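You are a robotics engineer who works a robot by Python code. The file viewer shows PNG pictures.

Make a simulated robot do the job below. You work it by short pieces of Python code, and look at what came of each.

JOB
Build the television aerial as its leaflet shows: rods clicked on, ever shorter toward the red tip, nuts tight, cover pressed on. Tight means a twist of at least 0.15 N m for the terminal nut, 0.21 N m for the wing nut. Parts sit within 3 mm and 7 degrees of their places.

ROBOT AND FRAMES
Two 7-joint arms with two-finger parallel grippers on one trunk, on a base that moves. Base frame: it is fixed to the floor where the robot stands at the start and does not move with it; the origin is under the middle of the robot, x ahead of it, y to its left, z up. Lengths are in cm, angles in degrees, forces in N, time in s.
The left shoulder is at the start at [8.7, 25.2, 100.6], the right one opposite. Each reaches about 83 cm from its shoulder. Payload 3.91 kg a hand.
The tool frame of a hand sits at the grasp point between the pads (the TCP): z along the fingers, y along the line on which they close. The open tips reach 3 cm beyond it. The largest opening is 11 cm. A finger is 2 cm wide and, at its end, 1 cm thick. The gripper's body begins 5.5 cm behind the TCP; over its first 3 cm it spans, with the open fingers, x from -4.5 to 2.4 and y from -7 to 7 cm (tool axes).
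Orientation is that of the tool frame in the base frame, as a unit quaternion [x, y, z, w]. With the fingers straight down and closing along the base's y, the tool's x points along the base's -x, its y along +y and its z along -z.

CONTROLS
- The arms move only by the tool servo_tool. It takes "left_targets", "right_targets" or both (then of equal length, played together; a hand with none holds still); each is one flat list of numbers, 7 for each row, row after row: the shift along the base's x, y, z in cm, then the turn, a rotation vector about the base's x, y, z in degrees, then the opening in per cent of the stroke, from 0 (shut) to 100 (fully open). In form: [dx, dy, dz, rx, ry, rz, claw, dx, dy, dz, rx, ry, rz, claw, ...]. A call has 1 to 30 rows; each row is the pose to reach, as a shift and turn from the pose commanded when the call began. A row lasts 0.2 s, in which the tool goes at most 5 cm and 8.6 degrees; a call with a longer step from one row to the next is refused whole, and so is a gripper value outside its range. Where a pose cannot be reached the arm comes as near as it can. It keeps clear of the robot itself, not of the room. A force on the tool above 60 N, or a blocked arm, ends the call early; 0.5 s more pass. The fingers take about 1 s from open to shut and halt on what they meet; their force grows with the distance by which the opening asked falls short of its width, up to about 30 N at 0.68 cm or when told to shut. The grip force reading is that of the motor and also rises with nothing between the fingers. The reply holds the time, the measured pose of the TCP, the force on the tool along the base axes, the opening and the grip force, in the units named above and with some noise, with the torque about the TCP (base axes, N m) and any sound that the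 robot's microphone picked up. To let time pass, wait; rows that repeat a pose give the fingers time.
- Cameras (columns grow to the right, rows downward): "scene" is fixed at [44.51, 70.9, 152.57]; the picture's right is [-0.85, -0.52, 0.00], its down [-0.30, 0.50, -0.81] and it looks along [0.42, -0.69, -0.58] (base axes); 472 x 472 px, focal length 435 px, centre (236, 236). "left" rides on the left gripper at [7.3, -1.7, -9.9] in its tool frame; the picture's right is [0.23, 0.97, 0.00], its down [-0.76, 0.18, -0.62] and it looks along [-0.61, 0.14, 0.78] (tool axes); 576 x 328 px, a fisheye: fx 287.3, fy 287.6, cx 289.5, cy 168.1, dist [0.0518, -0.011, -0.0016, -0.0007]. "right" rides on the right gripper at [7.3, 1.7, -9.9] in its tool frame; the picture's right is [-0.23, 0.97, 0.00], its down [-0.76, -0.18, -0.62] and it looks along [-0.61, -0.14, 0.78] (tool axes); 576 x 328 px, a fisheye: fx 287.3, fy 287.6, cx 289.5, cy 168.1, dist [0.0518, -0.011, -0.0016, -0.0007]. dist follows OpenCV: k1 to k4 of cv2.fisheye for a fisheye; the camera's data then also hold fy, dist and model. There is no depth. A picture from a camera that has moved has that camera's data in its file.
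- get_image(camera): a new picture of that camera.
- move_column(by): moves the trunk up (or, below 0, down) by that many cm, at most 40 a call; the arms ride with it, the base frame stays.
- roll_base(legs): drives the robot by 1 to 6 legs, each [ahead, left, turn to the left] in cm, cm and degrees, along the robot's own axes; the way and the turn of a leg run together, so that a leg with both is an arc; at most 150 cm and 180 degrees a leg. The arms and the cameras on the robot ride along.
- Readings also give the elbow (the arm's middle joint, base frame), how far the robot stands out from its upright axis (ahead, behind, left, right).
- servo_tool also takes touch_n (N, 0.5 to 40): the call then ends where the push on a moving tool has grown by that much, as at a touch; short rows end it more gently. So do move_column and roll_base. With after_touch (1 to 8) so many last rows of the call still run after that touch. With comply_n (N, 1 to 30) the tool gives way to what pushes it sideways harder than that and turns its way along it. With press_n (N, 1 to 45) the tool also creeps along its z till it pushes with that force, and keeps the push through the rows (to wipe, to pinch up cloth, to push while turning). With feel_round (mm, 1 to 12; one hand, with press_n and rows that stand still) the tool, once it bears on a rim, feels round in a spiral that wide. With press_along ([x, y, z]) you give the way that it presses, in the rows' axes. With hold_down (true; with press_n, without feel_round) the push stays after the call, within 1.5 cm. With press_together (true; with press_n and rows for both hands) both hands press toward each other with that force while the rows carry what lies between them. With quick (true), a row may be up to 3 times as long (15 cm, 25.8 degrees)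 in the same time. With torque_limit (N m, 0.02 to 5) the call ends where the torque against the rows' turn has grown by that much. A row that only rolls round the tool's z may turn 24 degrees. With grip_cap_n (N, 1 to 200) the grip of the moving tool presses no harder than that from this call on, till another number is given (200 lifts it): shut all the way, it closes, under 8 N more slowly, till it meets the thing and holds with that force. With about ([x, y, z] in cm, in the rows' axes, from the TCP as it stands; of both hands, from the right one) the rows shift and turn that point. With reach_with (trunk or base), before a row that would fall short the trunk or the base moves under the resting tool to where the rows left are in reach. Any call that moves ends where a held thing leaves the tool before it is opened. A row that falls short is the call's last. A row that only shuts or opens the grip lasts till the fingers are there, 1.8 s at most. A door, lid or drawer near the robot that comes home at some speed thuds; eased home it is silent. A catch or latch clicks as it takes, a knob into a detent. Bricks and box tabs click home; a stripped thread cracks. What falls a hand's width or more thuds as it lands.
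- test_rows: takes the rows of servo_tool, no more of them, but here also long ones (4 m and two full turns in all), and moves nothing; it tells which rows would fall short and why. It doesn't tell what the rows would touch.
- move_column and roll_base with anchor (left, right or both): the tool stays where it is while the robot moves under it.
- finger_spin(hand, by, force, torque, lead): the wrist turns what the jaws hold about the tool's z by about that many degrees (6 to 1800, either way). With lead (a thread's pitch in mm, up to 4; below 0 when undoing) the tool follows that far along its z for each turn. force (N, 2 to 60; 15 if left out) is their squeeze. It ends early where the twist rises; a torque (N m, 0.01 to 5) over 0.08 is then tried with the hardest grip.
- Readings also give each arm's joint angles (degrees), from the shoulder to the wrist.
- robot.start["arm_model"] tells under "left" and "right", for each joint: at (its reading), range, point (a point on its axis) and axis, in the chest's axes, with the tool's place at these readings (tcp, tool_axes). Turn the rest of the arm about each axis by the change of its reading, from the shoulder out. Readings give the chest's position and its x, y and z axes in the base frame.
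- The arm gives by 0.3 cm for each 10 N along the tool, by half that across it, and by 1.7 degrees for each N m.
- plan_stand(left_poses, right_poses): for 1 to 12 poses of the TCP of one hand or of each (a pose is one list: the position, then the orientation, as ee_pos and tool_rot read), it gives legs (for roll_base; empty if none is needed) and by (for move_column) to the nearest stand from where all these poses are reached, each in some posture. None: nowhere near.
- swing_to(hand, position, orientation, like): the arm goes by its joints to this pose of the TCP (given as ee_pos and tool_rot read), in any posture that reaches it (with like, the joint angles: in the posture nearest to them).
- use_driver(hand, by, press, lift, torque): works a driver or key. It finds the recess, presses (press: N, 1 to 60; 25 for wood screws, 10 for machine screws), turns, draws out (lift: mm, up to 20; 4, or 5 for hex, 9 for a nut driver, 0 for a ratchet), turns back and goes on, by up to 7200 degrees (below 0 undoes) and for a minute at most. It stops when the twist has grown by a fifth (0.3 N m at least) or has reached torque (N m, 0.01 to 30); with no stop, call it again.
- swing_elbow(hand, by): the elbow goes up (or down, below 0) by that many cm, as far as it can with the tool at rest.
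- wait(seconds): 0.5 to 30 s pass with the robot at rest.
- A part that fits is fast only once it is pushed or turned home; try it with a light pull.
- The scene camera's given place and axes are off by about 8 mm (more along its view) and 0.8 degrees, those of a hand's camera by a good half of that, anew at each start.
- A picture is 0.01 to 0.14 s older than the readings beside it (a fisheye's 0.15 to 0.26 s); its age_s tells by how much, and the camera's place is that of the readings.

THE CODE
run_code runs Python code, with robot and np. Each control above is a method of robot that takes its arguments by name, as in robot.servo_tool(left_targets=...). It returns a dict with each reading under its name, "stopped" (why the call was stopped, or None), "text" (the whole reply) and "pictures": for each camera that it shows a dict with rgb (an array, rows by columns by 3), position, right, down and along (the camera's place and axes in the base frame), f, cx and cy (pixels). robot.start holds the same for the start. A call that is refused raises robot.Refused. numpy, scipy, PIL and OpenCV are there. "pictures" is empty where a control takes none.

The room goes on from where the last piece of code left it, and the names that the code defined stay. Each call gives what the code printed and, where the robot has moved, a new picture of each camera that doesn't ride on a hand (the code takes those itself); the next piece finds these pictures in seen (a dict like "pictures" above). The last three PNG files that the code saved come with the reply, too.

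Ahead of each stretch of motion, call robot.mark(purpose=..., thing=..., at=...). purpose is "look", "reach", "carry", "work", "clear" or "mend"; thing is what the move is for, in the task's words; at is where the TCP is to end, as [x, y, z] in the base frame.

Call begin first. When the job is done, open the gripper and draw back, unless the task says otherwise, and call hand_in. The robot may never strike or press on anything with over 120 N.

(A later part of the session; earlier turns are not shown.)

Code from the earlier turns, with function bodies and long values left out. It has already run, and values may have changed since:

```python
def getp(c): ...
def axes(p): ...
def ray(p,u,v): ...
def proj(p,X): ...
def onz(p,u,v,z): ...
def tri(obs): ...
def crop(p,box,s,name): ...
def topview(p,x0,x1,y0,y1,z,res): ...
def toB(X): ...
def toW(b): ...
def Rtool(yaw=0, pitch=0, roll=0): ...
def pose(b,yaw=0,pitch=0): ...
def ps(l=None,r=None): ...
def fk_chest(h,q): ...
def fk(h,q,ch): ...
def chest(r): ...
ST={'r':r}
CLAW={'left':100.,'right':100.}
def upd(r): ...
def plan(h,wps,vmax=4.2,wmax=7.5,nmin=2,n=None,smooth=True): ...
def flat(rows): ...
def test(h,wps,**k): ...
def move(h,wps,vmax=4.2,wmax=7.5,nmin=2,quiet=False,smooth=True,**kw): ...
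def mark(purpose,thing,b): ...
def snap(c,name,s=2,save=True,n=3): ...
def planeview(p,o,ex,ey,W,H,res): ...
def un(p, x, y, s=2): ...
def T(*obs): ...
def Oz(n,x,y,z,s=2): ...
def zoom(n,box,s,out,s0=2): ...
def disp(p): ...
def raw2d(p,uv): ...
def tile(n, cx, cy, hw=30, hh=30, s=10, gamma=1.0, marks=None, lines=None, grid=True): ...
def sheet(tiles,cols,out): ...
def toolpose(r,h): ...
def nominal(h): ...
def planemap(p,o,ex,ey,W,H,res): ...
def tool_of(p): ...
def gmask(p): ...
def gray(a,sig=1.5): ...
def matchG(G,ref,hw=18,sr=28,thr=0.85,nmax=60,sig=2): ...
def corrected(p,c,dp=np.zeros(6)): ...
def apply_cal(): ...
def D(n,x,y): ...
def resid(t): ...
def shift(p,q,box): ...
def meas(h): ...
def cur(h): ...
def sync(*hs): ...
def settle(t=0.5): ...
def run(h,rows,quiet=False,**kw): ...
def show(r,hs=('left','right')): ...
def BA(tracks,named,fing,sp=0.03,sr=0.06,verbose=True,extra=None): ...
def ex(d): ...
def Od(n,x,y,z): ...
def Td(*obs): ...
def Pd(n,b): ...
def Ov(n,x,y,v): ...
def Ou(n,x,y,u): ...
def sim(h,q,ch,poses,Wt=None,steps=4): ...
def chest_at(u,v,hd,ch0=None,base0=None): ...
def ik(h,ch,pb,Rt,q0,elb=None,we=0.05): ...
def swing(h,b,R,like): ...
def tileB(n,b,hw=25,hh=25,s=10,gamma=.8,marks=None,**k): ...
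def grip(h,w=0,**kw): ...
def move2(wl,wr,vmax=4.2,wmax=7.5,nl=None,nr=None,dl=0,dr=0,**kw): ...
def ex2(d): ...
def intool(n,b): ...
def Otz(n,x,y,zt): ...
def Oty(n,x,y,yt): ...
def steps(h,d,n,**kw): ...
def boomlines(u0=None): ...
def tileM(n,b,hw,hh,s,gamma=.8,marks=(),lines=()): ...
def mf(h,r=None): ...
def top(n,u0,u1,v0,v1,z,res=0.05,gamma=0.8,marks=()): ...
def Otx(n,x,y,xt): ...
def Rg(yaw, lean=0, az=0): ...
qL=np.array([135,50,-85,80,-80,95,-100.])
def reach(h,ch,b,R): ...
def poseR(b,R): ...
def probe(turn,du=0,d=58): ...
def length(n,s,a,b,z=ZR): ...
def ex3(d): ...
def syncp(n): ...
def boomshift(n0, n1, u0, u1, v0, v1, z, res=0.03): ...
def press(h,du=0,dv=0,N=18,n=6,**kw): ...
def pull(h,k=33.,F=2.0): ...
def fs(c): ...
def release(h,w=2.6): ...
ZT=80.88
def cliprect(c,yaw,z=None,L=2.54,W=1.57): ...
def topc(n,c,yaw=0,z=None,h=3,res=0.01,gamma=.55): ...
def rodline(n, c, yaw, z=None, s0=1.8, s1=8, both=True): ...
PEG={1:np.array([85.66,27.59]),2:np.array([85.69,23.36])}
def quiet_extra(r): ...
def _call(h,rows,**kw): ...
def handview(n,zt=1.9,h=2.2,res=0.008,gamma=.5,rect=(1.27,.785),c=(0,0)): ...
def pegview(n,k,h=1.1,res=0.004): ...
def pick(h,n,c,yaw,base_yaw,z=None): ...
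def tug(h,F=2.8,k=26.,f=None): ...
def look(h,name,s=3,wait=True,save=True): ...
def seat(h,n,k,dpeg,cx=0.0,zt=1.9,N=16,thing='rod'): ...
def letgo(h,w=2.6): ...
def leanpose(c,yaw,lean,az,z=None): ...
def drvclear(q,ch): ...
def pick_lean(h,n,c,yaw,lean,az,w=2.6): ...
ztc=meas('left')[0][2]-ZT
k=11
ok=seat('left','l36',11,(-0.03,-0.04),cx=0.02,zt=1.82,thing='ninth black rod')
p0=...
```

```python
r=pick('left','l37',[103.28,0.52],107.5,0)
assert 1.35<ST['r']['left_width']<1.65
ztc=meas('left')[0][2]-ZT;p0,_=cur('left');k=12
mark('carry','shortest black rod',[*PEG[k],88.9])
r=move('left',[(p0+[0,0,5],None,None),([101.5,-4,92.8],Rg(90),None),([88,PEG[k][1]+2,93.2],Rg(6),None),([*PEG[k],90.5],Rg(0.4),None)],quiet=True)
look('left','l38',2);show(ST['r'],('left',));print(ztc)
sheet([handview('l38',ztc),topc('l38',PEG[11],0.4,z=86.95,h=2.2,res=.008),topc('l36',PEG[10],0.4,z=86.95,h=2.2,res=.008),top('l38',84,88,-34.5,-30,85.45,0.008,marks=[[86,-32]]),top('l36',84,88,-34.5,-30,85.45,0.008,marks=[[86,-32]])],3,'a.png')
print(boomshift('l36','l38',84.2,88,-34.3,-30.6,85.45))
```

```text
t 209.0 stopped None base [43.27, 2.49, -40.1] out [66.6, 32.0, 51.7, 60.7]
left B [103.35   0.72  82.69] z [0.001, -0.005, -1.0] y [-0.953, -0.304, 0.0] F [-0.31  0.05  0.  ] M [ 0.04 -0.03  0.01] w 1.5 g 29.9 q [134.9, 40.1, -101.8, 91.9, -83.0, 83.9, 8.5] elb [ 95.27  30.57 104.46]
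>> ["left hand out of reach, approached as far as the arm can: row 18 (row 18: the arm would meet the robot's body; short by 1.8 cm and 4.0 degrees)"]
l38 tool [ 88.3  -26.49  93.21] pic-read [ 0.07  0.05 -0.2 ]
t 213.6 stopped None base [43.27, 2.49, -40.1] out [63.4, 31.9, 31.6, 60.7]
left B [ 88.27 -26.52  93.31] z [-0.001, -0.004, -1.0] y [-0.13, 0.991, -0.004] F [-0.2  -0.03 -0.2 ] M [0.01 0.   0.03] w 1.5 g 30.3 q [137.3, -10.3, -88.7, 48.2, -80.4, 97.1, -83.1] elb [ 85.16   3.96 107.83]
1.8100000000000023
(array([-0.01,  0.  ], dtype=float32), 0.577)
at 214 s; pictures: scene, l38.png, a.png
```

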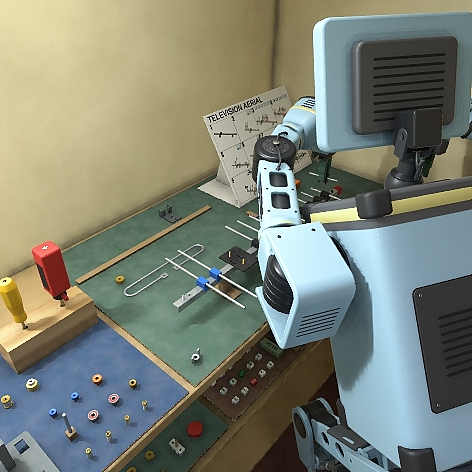

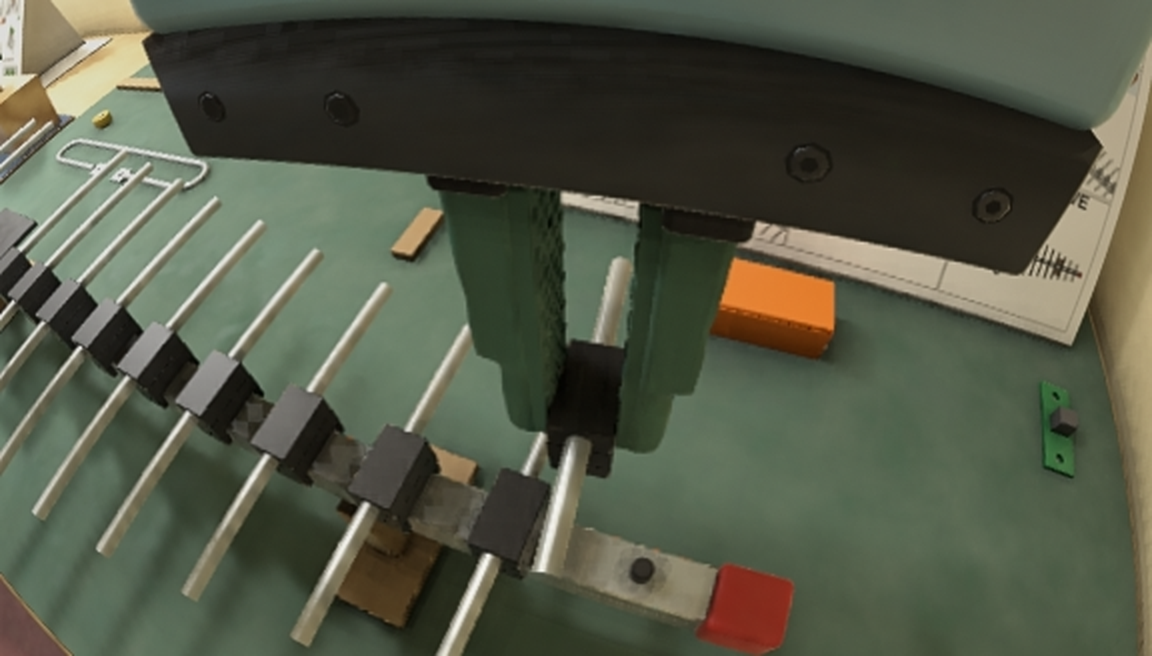

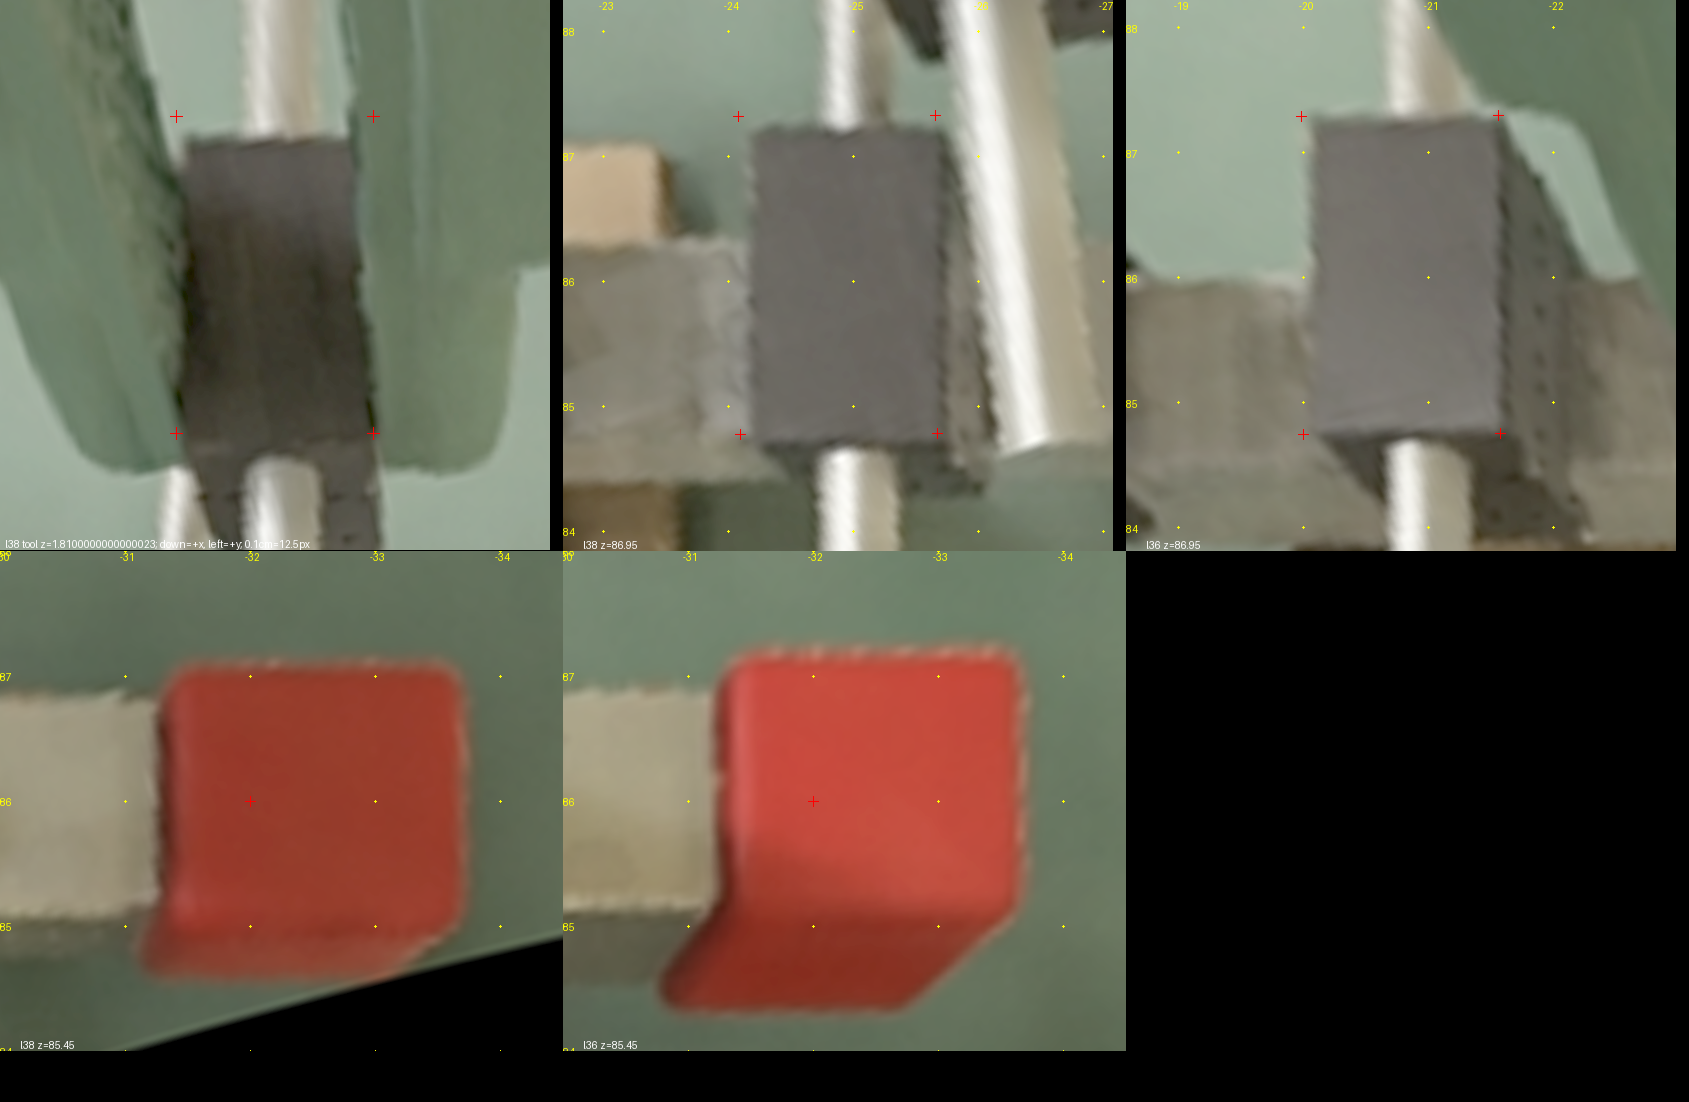

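```python
sync('left')
test('left',[([*PEG[12],90.5],Rg(0.4),None),([*PEG[12],88.2],Rg(0.4),None)])
print(robot.plan_stand(left_poses=[poseR([*PEG[12],90.5],Rg(0.4)),poseR([*PEG[12],88.3],Rg(0.4))])['text'])
for hd in(-30.1,-34,-36):
    ch2=chest_at(42.18,10,hd);print(hd,toB(fk('left',ST['r']['left_joint angles'],ch2)[0]),[o_[0] for o_ in sim('left',ST['r']['left_joint angles'],ch2,[([*PEG[12],90.5],Rg(0)),([*PEG[12],88.5],Rg(0))])],toB(fk('right',ST['r']['right_joint angles'],ch2)[2][3]))
    print('  plate',ik('left',ch2,[85.7,12.8,89],Rg(0),qL,elb=106,we=.01))
```

```text
3 left hand would fall short: row 1, 2, 3 (row 1: the arm would meet the robot's body; short by 2.4 cm and 5.0 degrees; no clear posture reaches the last pose from here; it does with the base 10.0 cm ahead and 0.0 to the left; it does with the tool turned by [-15.0, 2.0, 0.0] degrees about the base axes; with reach_with the robot looks for a place from which the rows are in reach)
legs: [[7.5, -15.0, 0.0]]
by: 0.0
-30.1 [ 88.46 -26.35  93.24] [array([134.92, -16.5 , -89.8 ,  42.27, -81.8 ,  95.15, -90.81]), array([133.07, -15.93, -90.79,  43.82, -82.62,  93.41, -90.05])] [ 37.49 -49.16 105.97]
  plate (array([140.86,  62.21, -91.71, 138.35, -76.07,  92.61, -73.61]), 4.845532877399201e-05, array([ 91.54,  43.03, 105.88]))
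-34 [ 85.88 -29.41  93.24] [array([134.82,  -8.4 , -89.89,  52.13, -81.67,  94.8 , -85.17]), array([133.06,  -7.97, -90.86,  53.37, -82.58,  93.07, -84.58])] [ 33.48 -48.7  105.97]
  plate (array([144.42,  68.48, -94.6 , 141.64, -75.22,  92.73, -72.83]), 5.324288163444886e-05, array([ 91.96,  42.93, 105.77]))
-36 [ 84.48 -30.91  93.24] [array([134.8 ,  -4.57, -89.94,  56.45, -81.62,  94.68, -82.69]), array([133.07,  -4.18, -90.9 ,  57.59, -82.58,  92.96, -82.16])] [ 31.43 -48.36 105.97]
  plate (array([147.06,  71.77, -96.84, 143.26, -74.77,  92.9 , -72.58]), 5.84396225189632e-05, array([ 92.09,  42.9 , 105.66]))
at 214 s; pictures: scene
```

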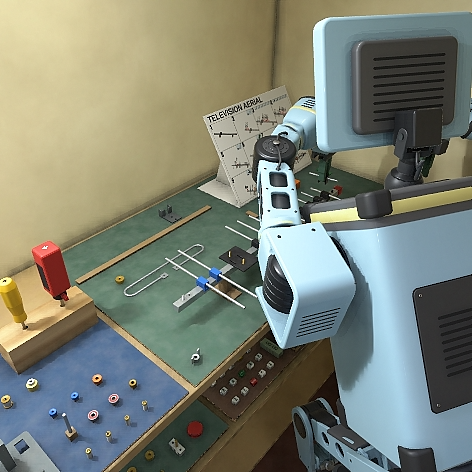

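```python
r=upd(robot.roll_base(legs=[[0,0,-4.5]]));sync('left','right');show(r)
w=[([*PEG[12],90.5],Rg(0.4),None)];test('left',w+[([*PEG[12],88.2],None,None)])
r=move('left',w,nmin=3,quiet=True)
look('left','l39',2);show(ST['r'],('left',))
sheet([handview('l39',ztc),topc('l39',PEG[11],0.4,z=86.95,h=2.2,res=.008),topc('l36',PEG[10],0.4,z=86.95,h=2.2,res=.008),top('l39',84,88,-34.5,-30,85.45,0.008,marks=[[86,-32]]),top('l36',84,88,-34.5,-30,85.45,0.008,marks=[[86,-32]])],3,'a.png')
```

```text
t 214.8 stopped None base [43.56, 2.78, -44.3] out [63.4, 31.9, 31.6, 60.7]
left B [ 85.32 -30.01  93.26] z [-0.002, -0.002, -1.0] y [-0.052, 0.999, -0.002] F [-0.72 -0.53  0.1 ] M [0.02 0.   0.  ] w 1.5 g 29.8 q [137.3, -10.3, -88.6, 48.4, -80.4, 97.1, -83.0] elb [ 84.51   0.4  107.6 ]
right B [ 60.89 -40.8   97.09] z [0.005, 0.006, -1.0] y [-0.352, -0.936, -0.007] F [ 0.31 -0.05  0.4 ] M [-0.01 -0.01 -0.01] w 2.63 g 0.1 q [139.7, 63.5, -79.9, 115.9, -73.1, 107.3, 41.7] elb [ 32.83 -48.78 105.83]
3 every row is in reach
l39 tool [ 86.18 -28.92  90.41] pic-read [-0.    0.07  0.  ]
t 216.3 stopped None base [43.56, 2.78, -44.3] out [63.3, 31.9, 31.3, 60.7]
left B [ 86.18 -28.96  90.41] z [0.0, -0.002, -1.0] y [-0.006, 1.0, -0.002] F [-0.9  -0.06 -0.7 ] M [ 0.02  0.   -0.02] w 1.5 g 29.9 q [134.7, -6.7, -89.8, 54.2, -81.8, 94.6, -83.7] elb [ 86.33   1.49 106.5 ]
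at 216 s; pictures: scene, l39.png, a.png
```

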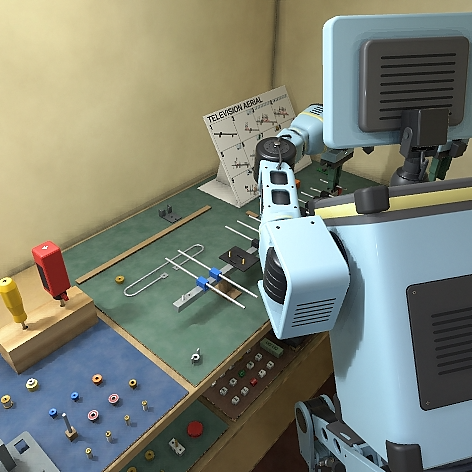

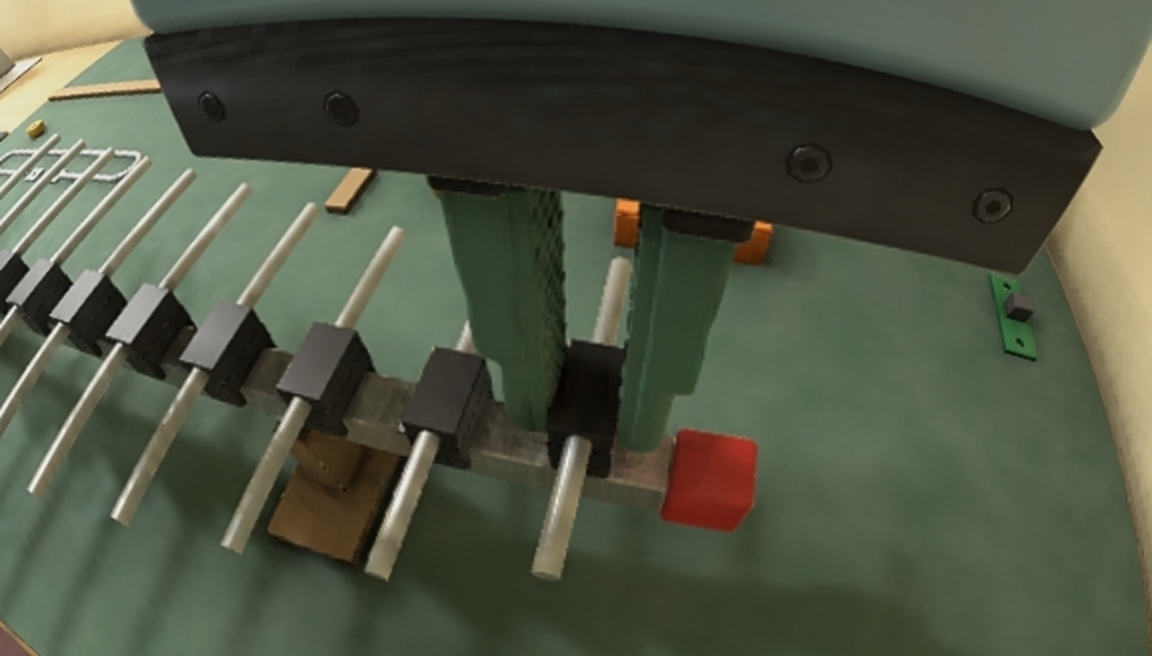

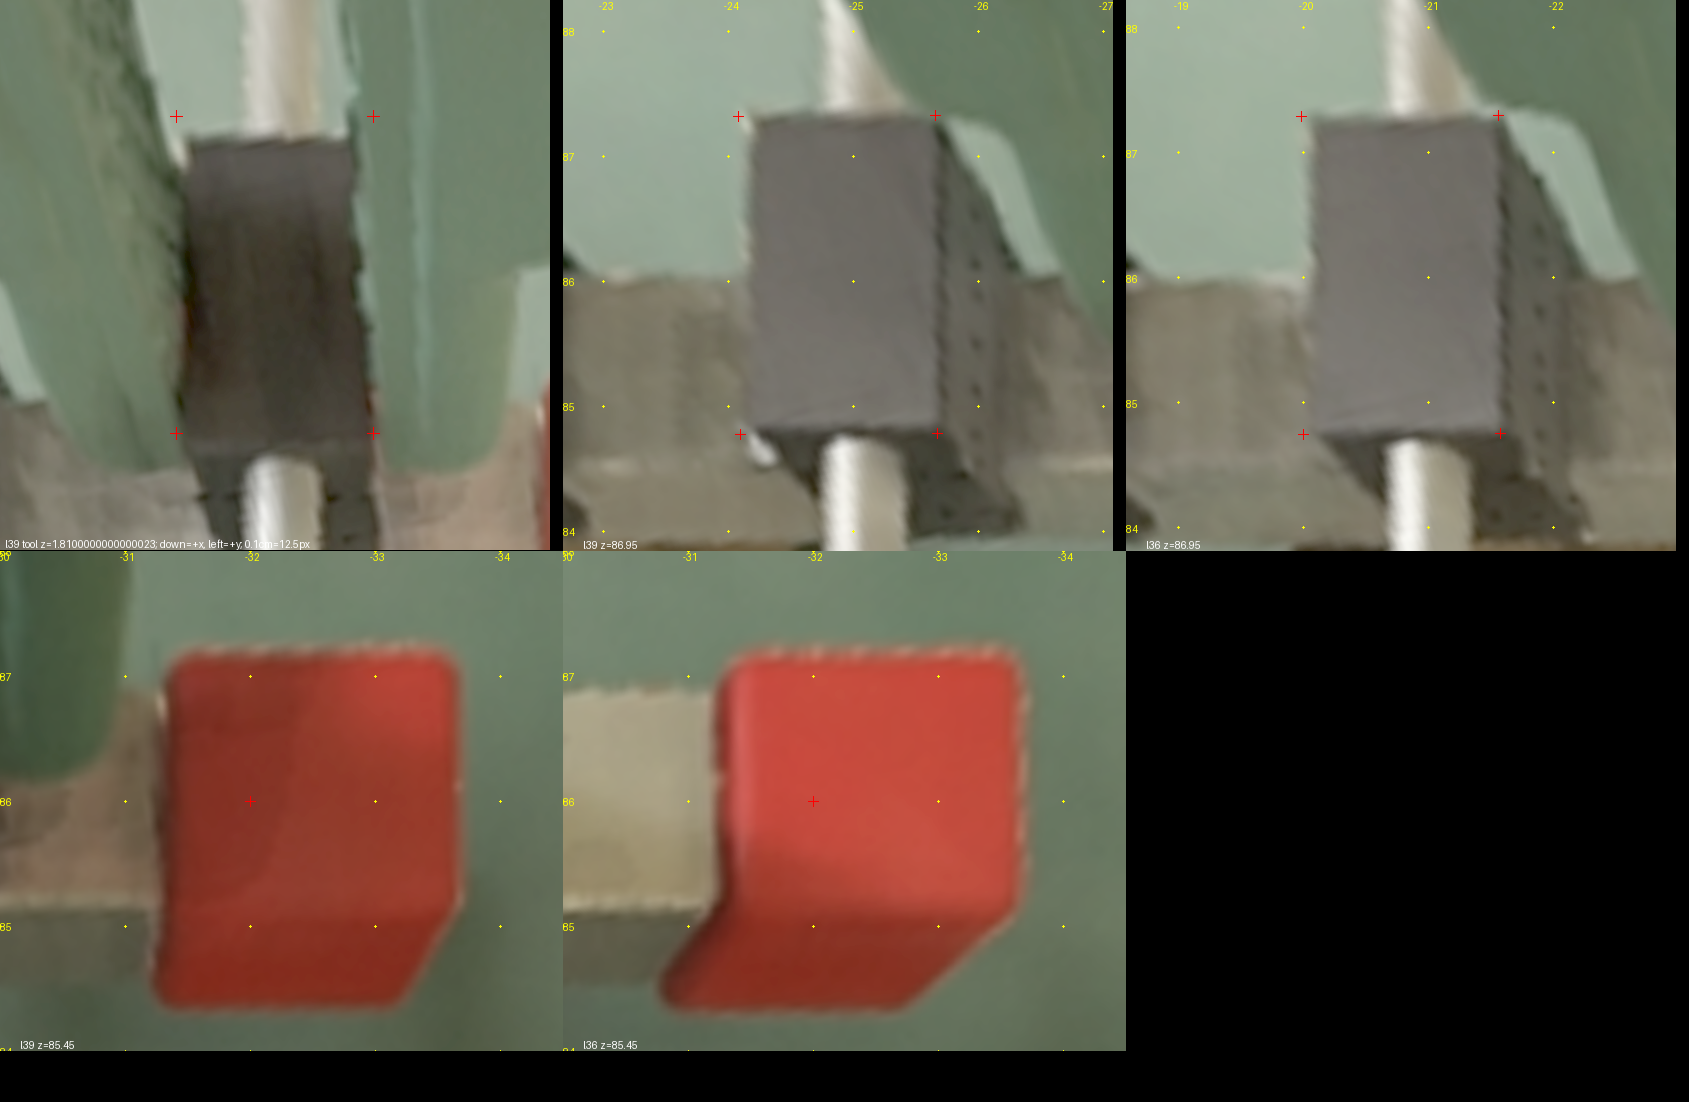

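```python
ok=seat('left','l39',12,(-0.05,-0.04),cx=0.13,zt=1.81,thing='shortest black rod')
sheet([top('l24',98,107,19,30,78.9,0.0125,1.0),top('l31',98,107,19,30,78.9,0.0125,1.0),top('r8',81,90.5,10.5,19.5,85.7,0.0125,.5),top('l15',81,90.5,10.5,19.5,85.7,0.0125,.6)],2,'a.png')
```

```text
corr [-0.01 -0.08 -0.72]
>> ['the left tool went since the first touch: [0.05, 0.0, -0.08]', 'heard: snap', 'stopped in row 4 (left hand): it sank and bears again, or is held from two sides; the commanded pose is now the measured one']
t 219.0 stopped stopped in row 4 (left hand): it sank and bears again, or is held from two sides; the commanded pose is now the measured one base [43.56, 2.79, -44.3] out [63.4, 32.0, 31.3, 60.7]
left B [ 86.12 -29.05  89.  ] z [-0.004, -0.0, -1.0] y [-0.008, 1.0, -0.0] F [-1.31  1.7   1.8 ] M [ 0.07  0.02 -0.02] w 1.5 g 30.0 q [133.3, -6.7, -90.3, 54.5, -82.5, 93.5, -83.5] elb [ 86.61   1.7  105.63]
clip top 87.19 meanF [ 0.14 -0.22  5.98] OK
at 219 s; pictures: scene, a.png
```

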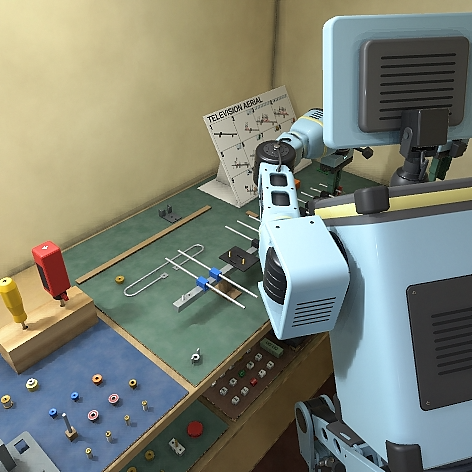

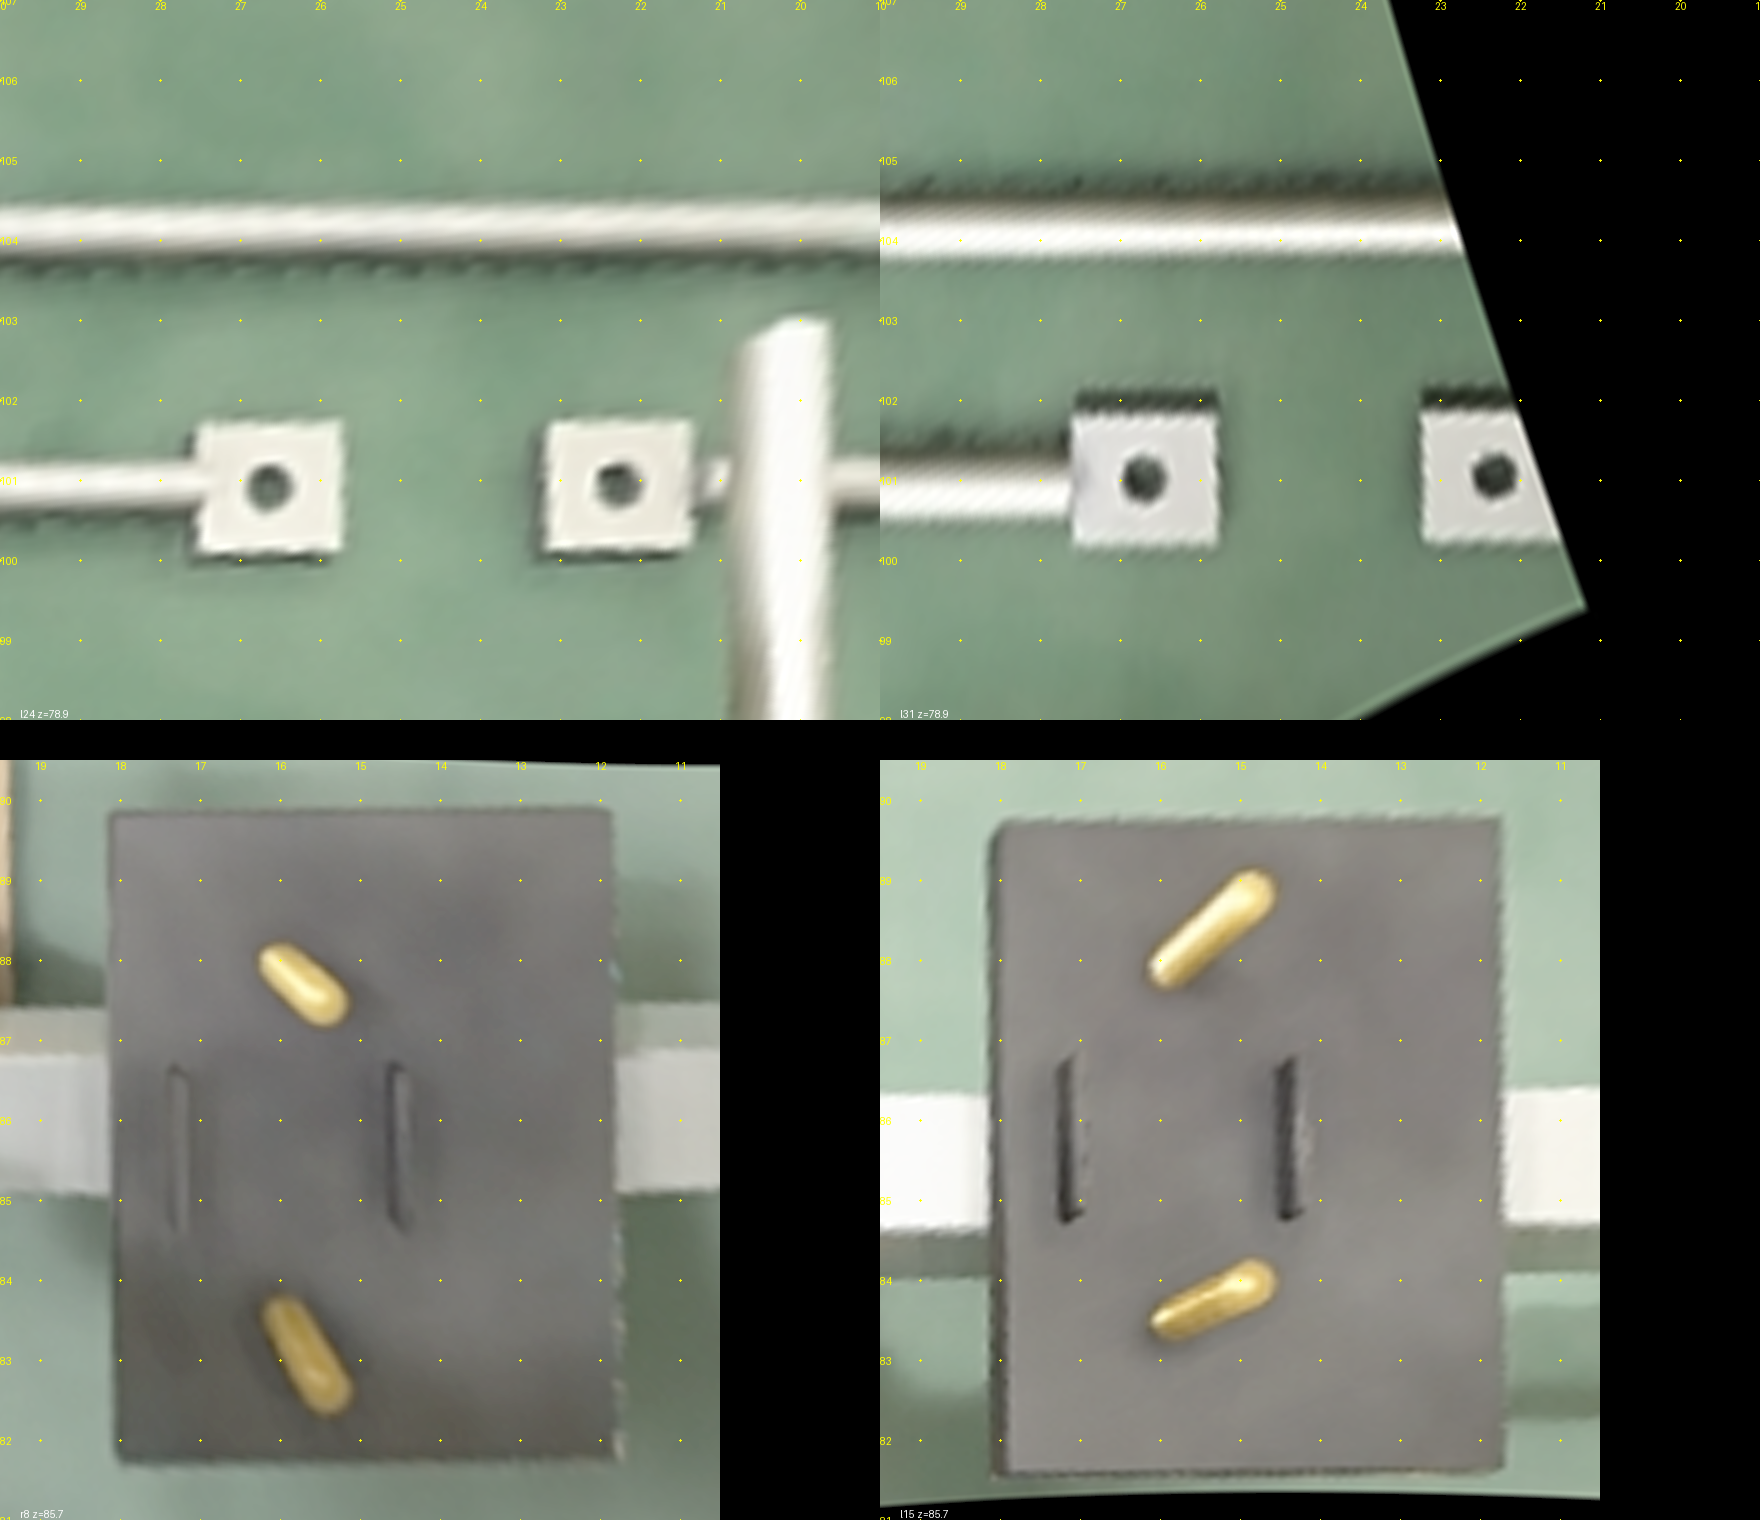

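```python
mark('clear','shortest black rod',[*PEG[12],93]);p0=letgo('left')
cDp=[104.17,24.43];mark('reach','dipole',[*cDp,81.7])
w1=[(p0+[0,0,3.8],None,None),([86.5,-24,95],Rg(8),None)]
r=move('left',w1,quiet=True);look('left','l40',3)
w=[([101,18,93],Rg(78),2.0),([*cDp,87],Rg(90.4),1.8)]
test('left',w);r=move('left',w,quiet=True)
look('left','l41',3);show(ST['r'],('left',));sheet([top('l41',98,107,19,30,78.9,0.0125,1.0)],1,'a.png')
```

```text
l40 tool [ 86.5  -24.01  94.84] pic-read [-0.18 -0.11 -0.07]
16 every row is in reach
l41 tool [104.21  24.22  86.74] pic-read [0.18 0.04 0.06]
t 225.8 stopped None base [43.56, 2.78, -44.3] out [54.2, 31.9, 64.6, 60.7]
left B [104.12  24.2   86.71] z [-0.003, -0.0, -1.0] y [-1.0, -0.009, 0.003] F [-0.03 -0.41 -0.1 ] M [ 0.   -0.01 -0.01] w 1.82 g 0.1 q [134.7, 85.2, -91.9, 111.8, -86.3, 96.9, -28.2] elb [ 87.    49.61 101.8 ]
at 226 s; pictures: scene, l40.png, l41.png, a.png
```

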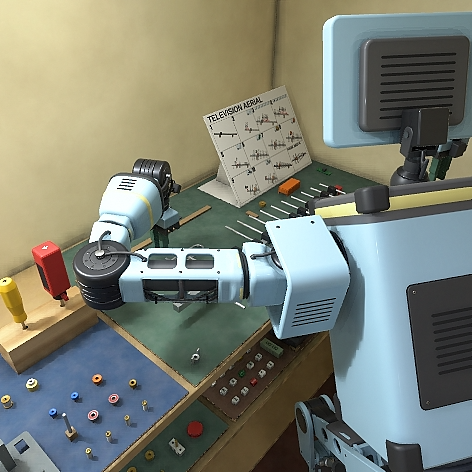

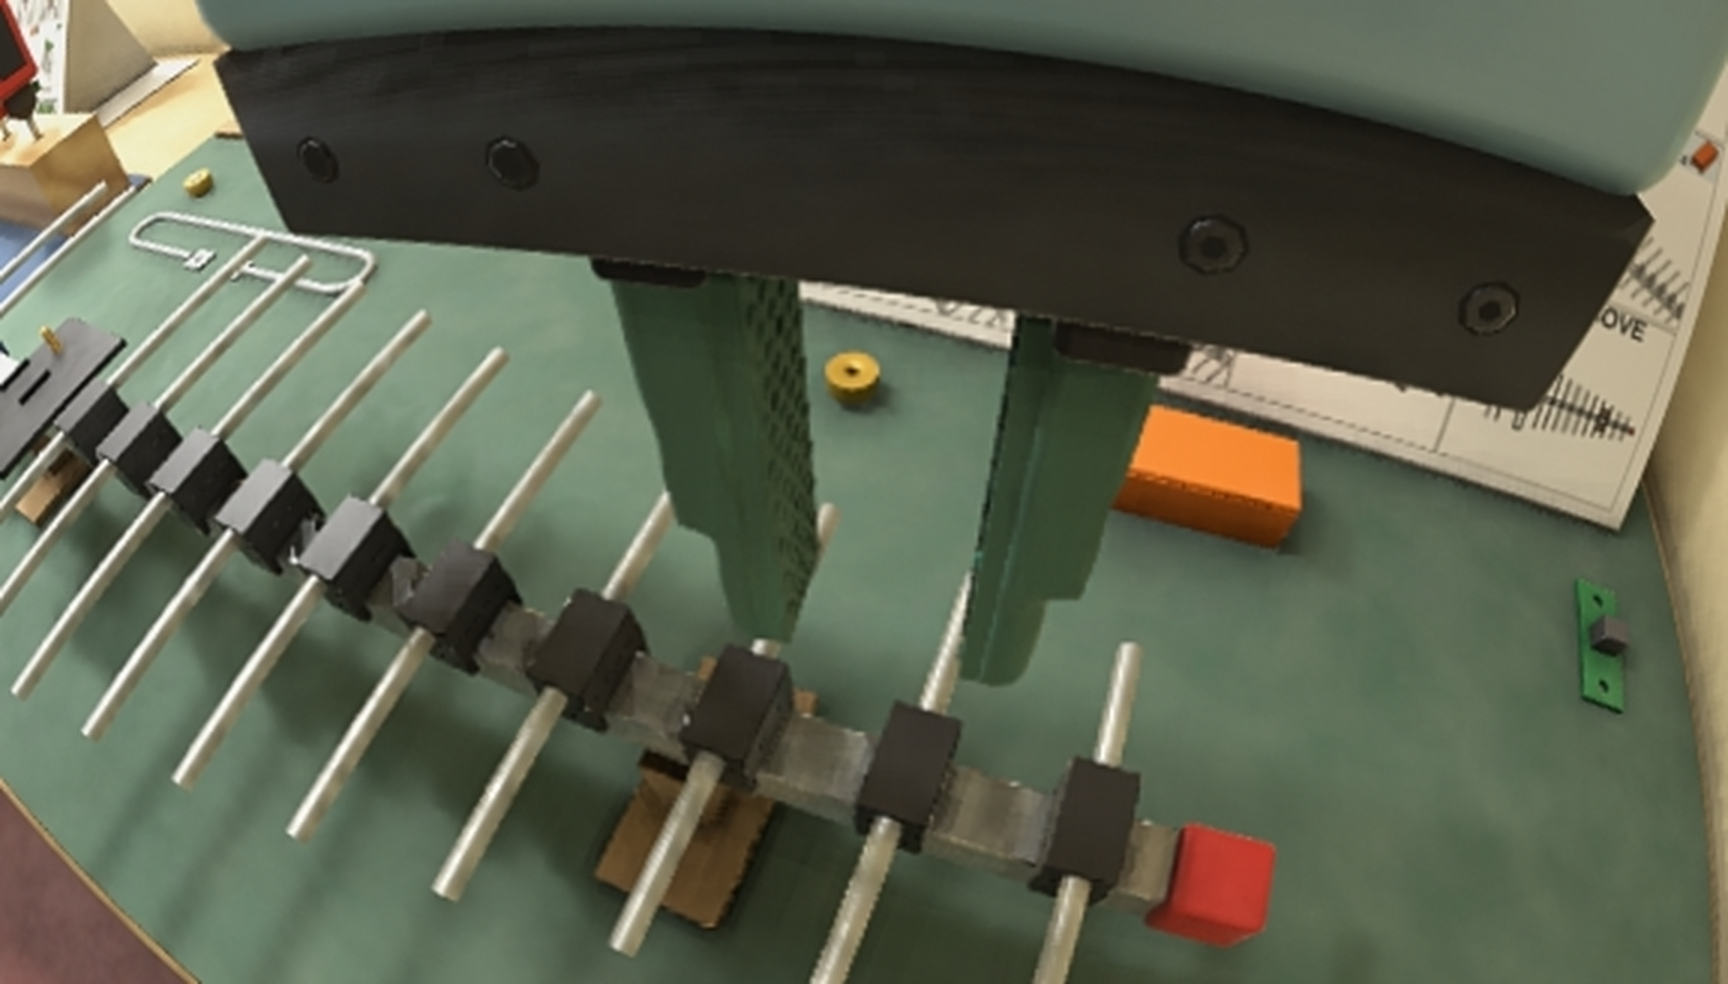

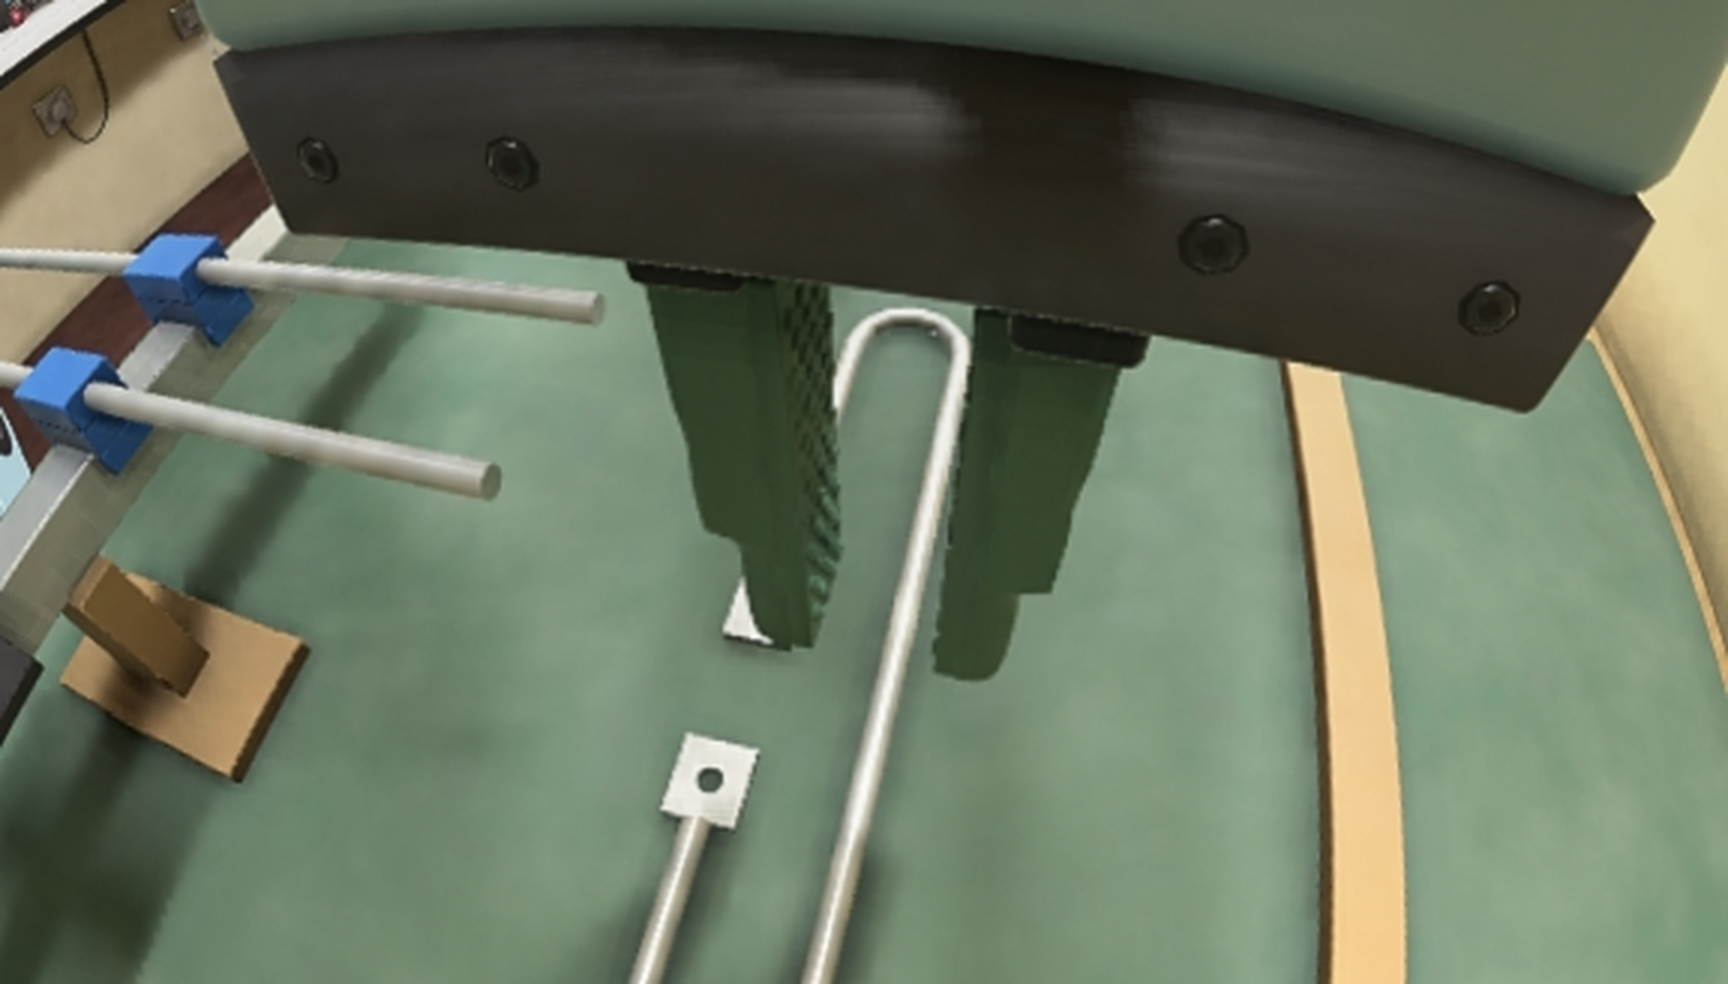

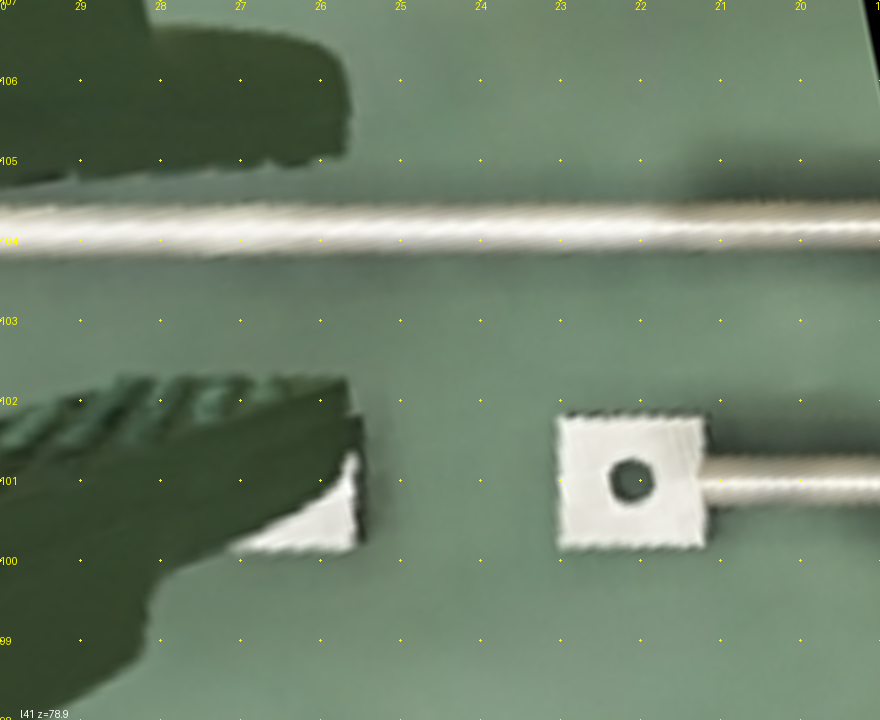

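```python
syncp('l41')
r=move('left',[([104.15,24.32,82.2],Rg(90.35),1.5)],vmax=2.0,quiet=True)
r=steps('left',[0,0,-0.9],8,touch_n=2.5)
print(mf('left'))
r=run('left',[[0,0,0.05,0,0,0,CLAW['left']]],quiet=True);r=grip('left');show(r,('left',))
look('left','l42',3);show(ST['r'],('left',));print(mf('left'))
```

```text
>> ["stopped in row 8 (left hand): the force on the tool changed by as much as was asked; the commanded pose now lies on the row's line, as far along as the tool got"]
t 229.3 stopped stopped in row 8 (left hand): the force on the tool changed by as much as was asked; the commanded pose now lies on the row's line, as far along as the tool got base [43.56, 2.78, -44.3] out [54.2, 31.9, 64.7, 60.7]
left B [104.14  24.48  81.56] z [0.001, -0.006, -1.0] y [-1.0, -0.006, -0.0] F [ 0.53 -0.11  0.6 ] M [0.02 0.   0.  ] w 1.5 g 0.0 q [128.5, 86.2, -94.4, 112.7, -90.2, 88.6, -28.6] elb [ 86.64  49.98 101.16]
[ 0.53 -0.11  0.6 ]
t 230.2 stopped None base [43.56, 2.78, -44.3] out [54.2, 31.9, 64.7, 60.7]
left B [104.05  24.52  81.49] z [0.007, -0.001, -1.0] y [-1.0, -0.006, -0.007] F [-1.4   0.46 -0.3 ] M [-0.01 -0.   -0.01] w 0.46 g 29.9 q [128.4, 86.3, -94.3, 113.1, -90.6, 88.7, -28.2] elb [ 86.43  50.02 101.27]
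l42 tool [104.05  24.47  81.54] pic-read [-0.02 -0.08  0.11]
t 230.7 stopped None base [43.56, 2.78, -44.3] out [54.2, 31.9, 64.7, 60.7]
left B [104.06  24.51  81.49] z [0.007, -0.001, -1.0] y [-1.0, -0.006, -0.007] F [-0.66  0.29 -0.7 ] M [-0.01  0.02 -0.03] w 0.46 g 29.9 q [128.4, 86.3, -94.3, 113.1, -90.6, 88.7, -28.2] elb [ 86.69  49.85 101.25]
[-0.38  0.01  0.57]
at 231 s; pictures: scene, l42.png
```

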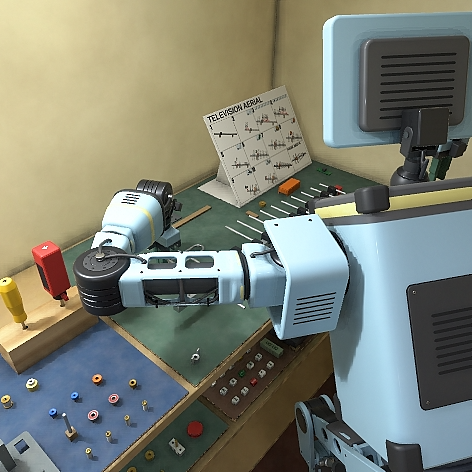

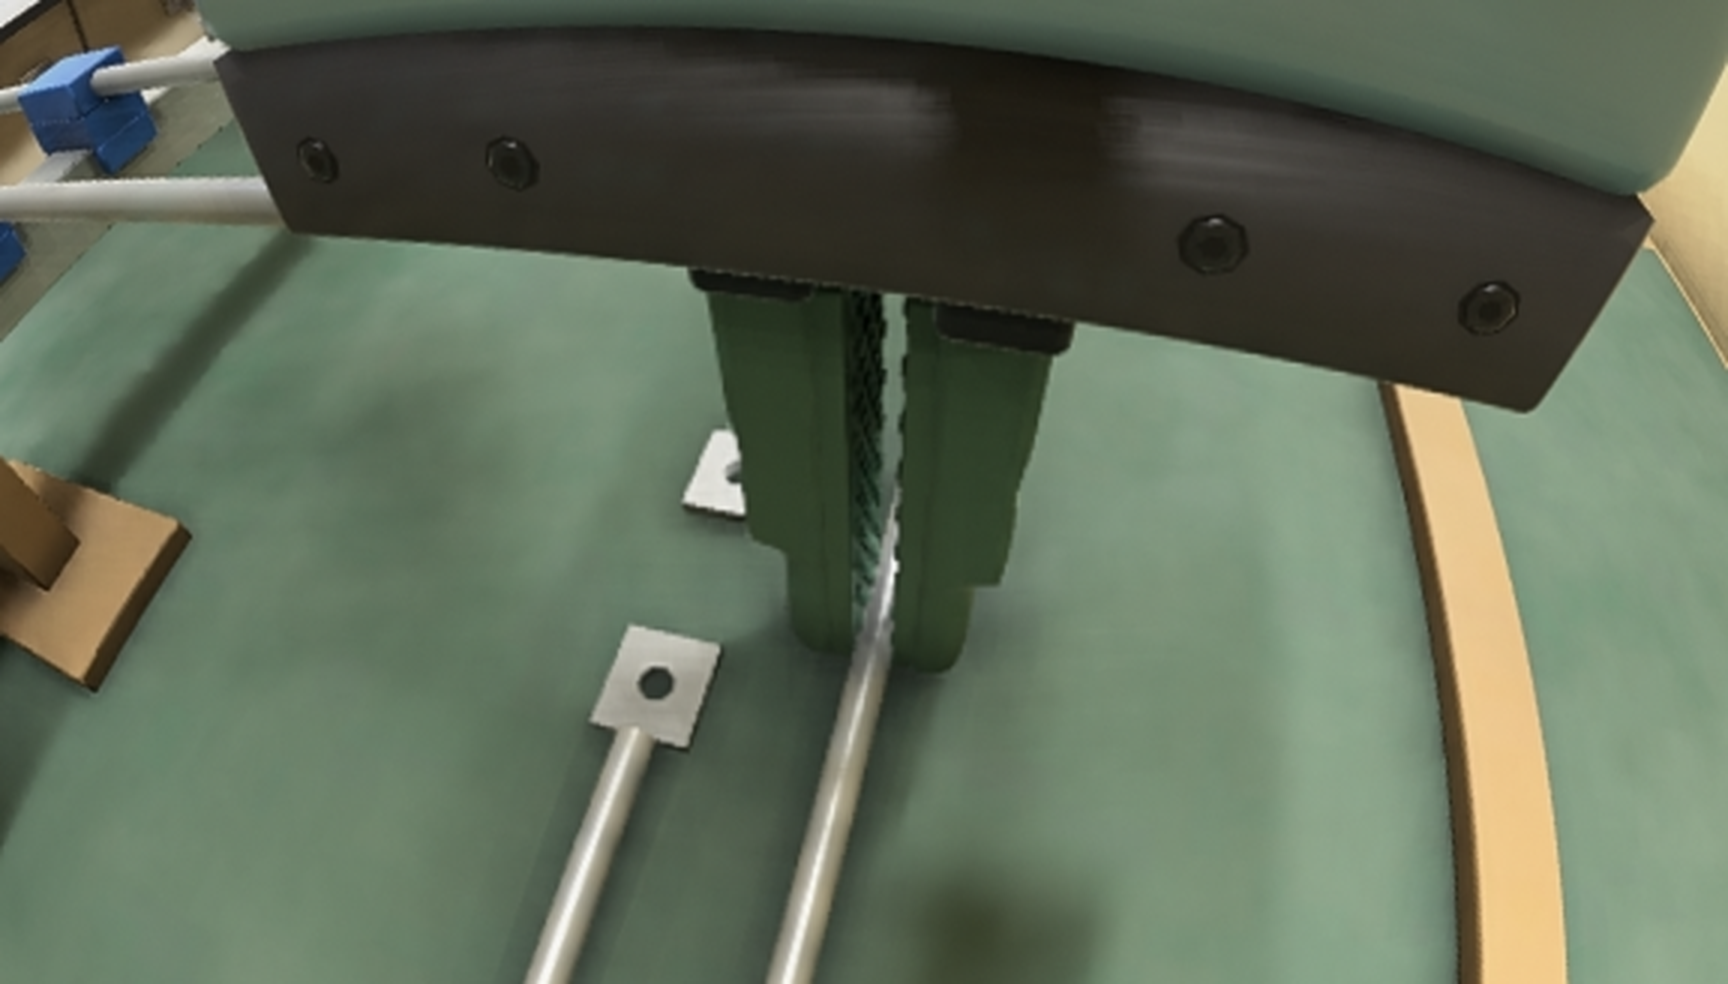

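```python
print(meas('left')); print(ST['r']['text'])
```

```text
(array([104.06,  24.51,  81.49]), Rotation.from_matrix(array([[-0.17, -0.99,  0.01],
                            [-0.99,  0.17, -0.  ],
                            [ 0.  , -0.01, -1.  ]])))
time_s: 230.7
left_ee_pos: [106.74, 6.07, 81.49]
left_tool_rot: [-0.645, 0.764, -0.003, 0.002]
left_ft_force: [-0.6, 0.4, -0.7]
left_mean force: [-0.37, 0.08, 0.57]
left_moment: [-0.01, 0.02, -0.03]
left_width: 0.46
left_grip_force: 29.9
left_joint angles: [128.4, 86.3, -94.3, 113.1, -90.6, 88.7, -28.2]
left_elbow: [94.03, 34.04, 101.25]
right_ee_pos: [52.89, -50.75, 97.09]
right_tool_rot: [0.965, -0.264, 0.002, -0.003]
right_ft_force: [-0.2, 0.7, -0.1]
right_mean force: [-0.01, 0.16, 0.06]
right_moment: [0.0, 0.01, 0.02]
right_width: 2.63
right_grip_force: 0.1
right_joint angles: [139.6, 63.5, -80.0, 116.0, -73.2, 107.2, 41.7]
right_elbow: [23.9, -53.7, 106.2]
trunk travel left (down, up): [-27.1, 24.4]
robot x, y, heading: [43.56, 2.78, -44.3]
stands out: [54.2, 31.9, 64.7, 60.7]
chest position: [48.43, -2.52, 102.32]
chest axes: [[0.5822, -0.5743, -0.5755], [0.7023, 0.7119, 0.0], [0.4097, -0.4042, 0.8178]]
at 231 s; pictures: none, as the robot has not moved
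```

```python
sync('left')
print(cur('left')[0])
im=handview('l42',zt=2.6,h=5,res=0.01,rect=(3.15,2.2));im.save('a.png')
test('left',[((104.05,24.49,92),None,None),((85.7,12.7,92),Rg(0.4),None),((85.7,12.7,88.6),Rg(0.4),None)])
```

```text
[104.06  24.51  81.49]
25 every row is in reach
at 231 s; pictures: scene, a.png
```

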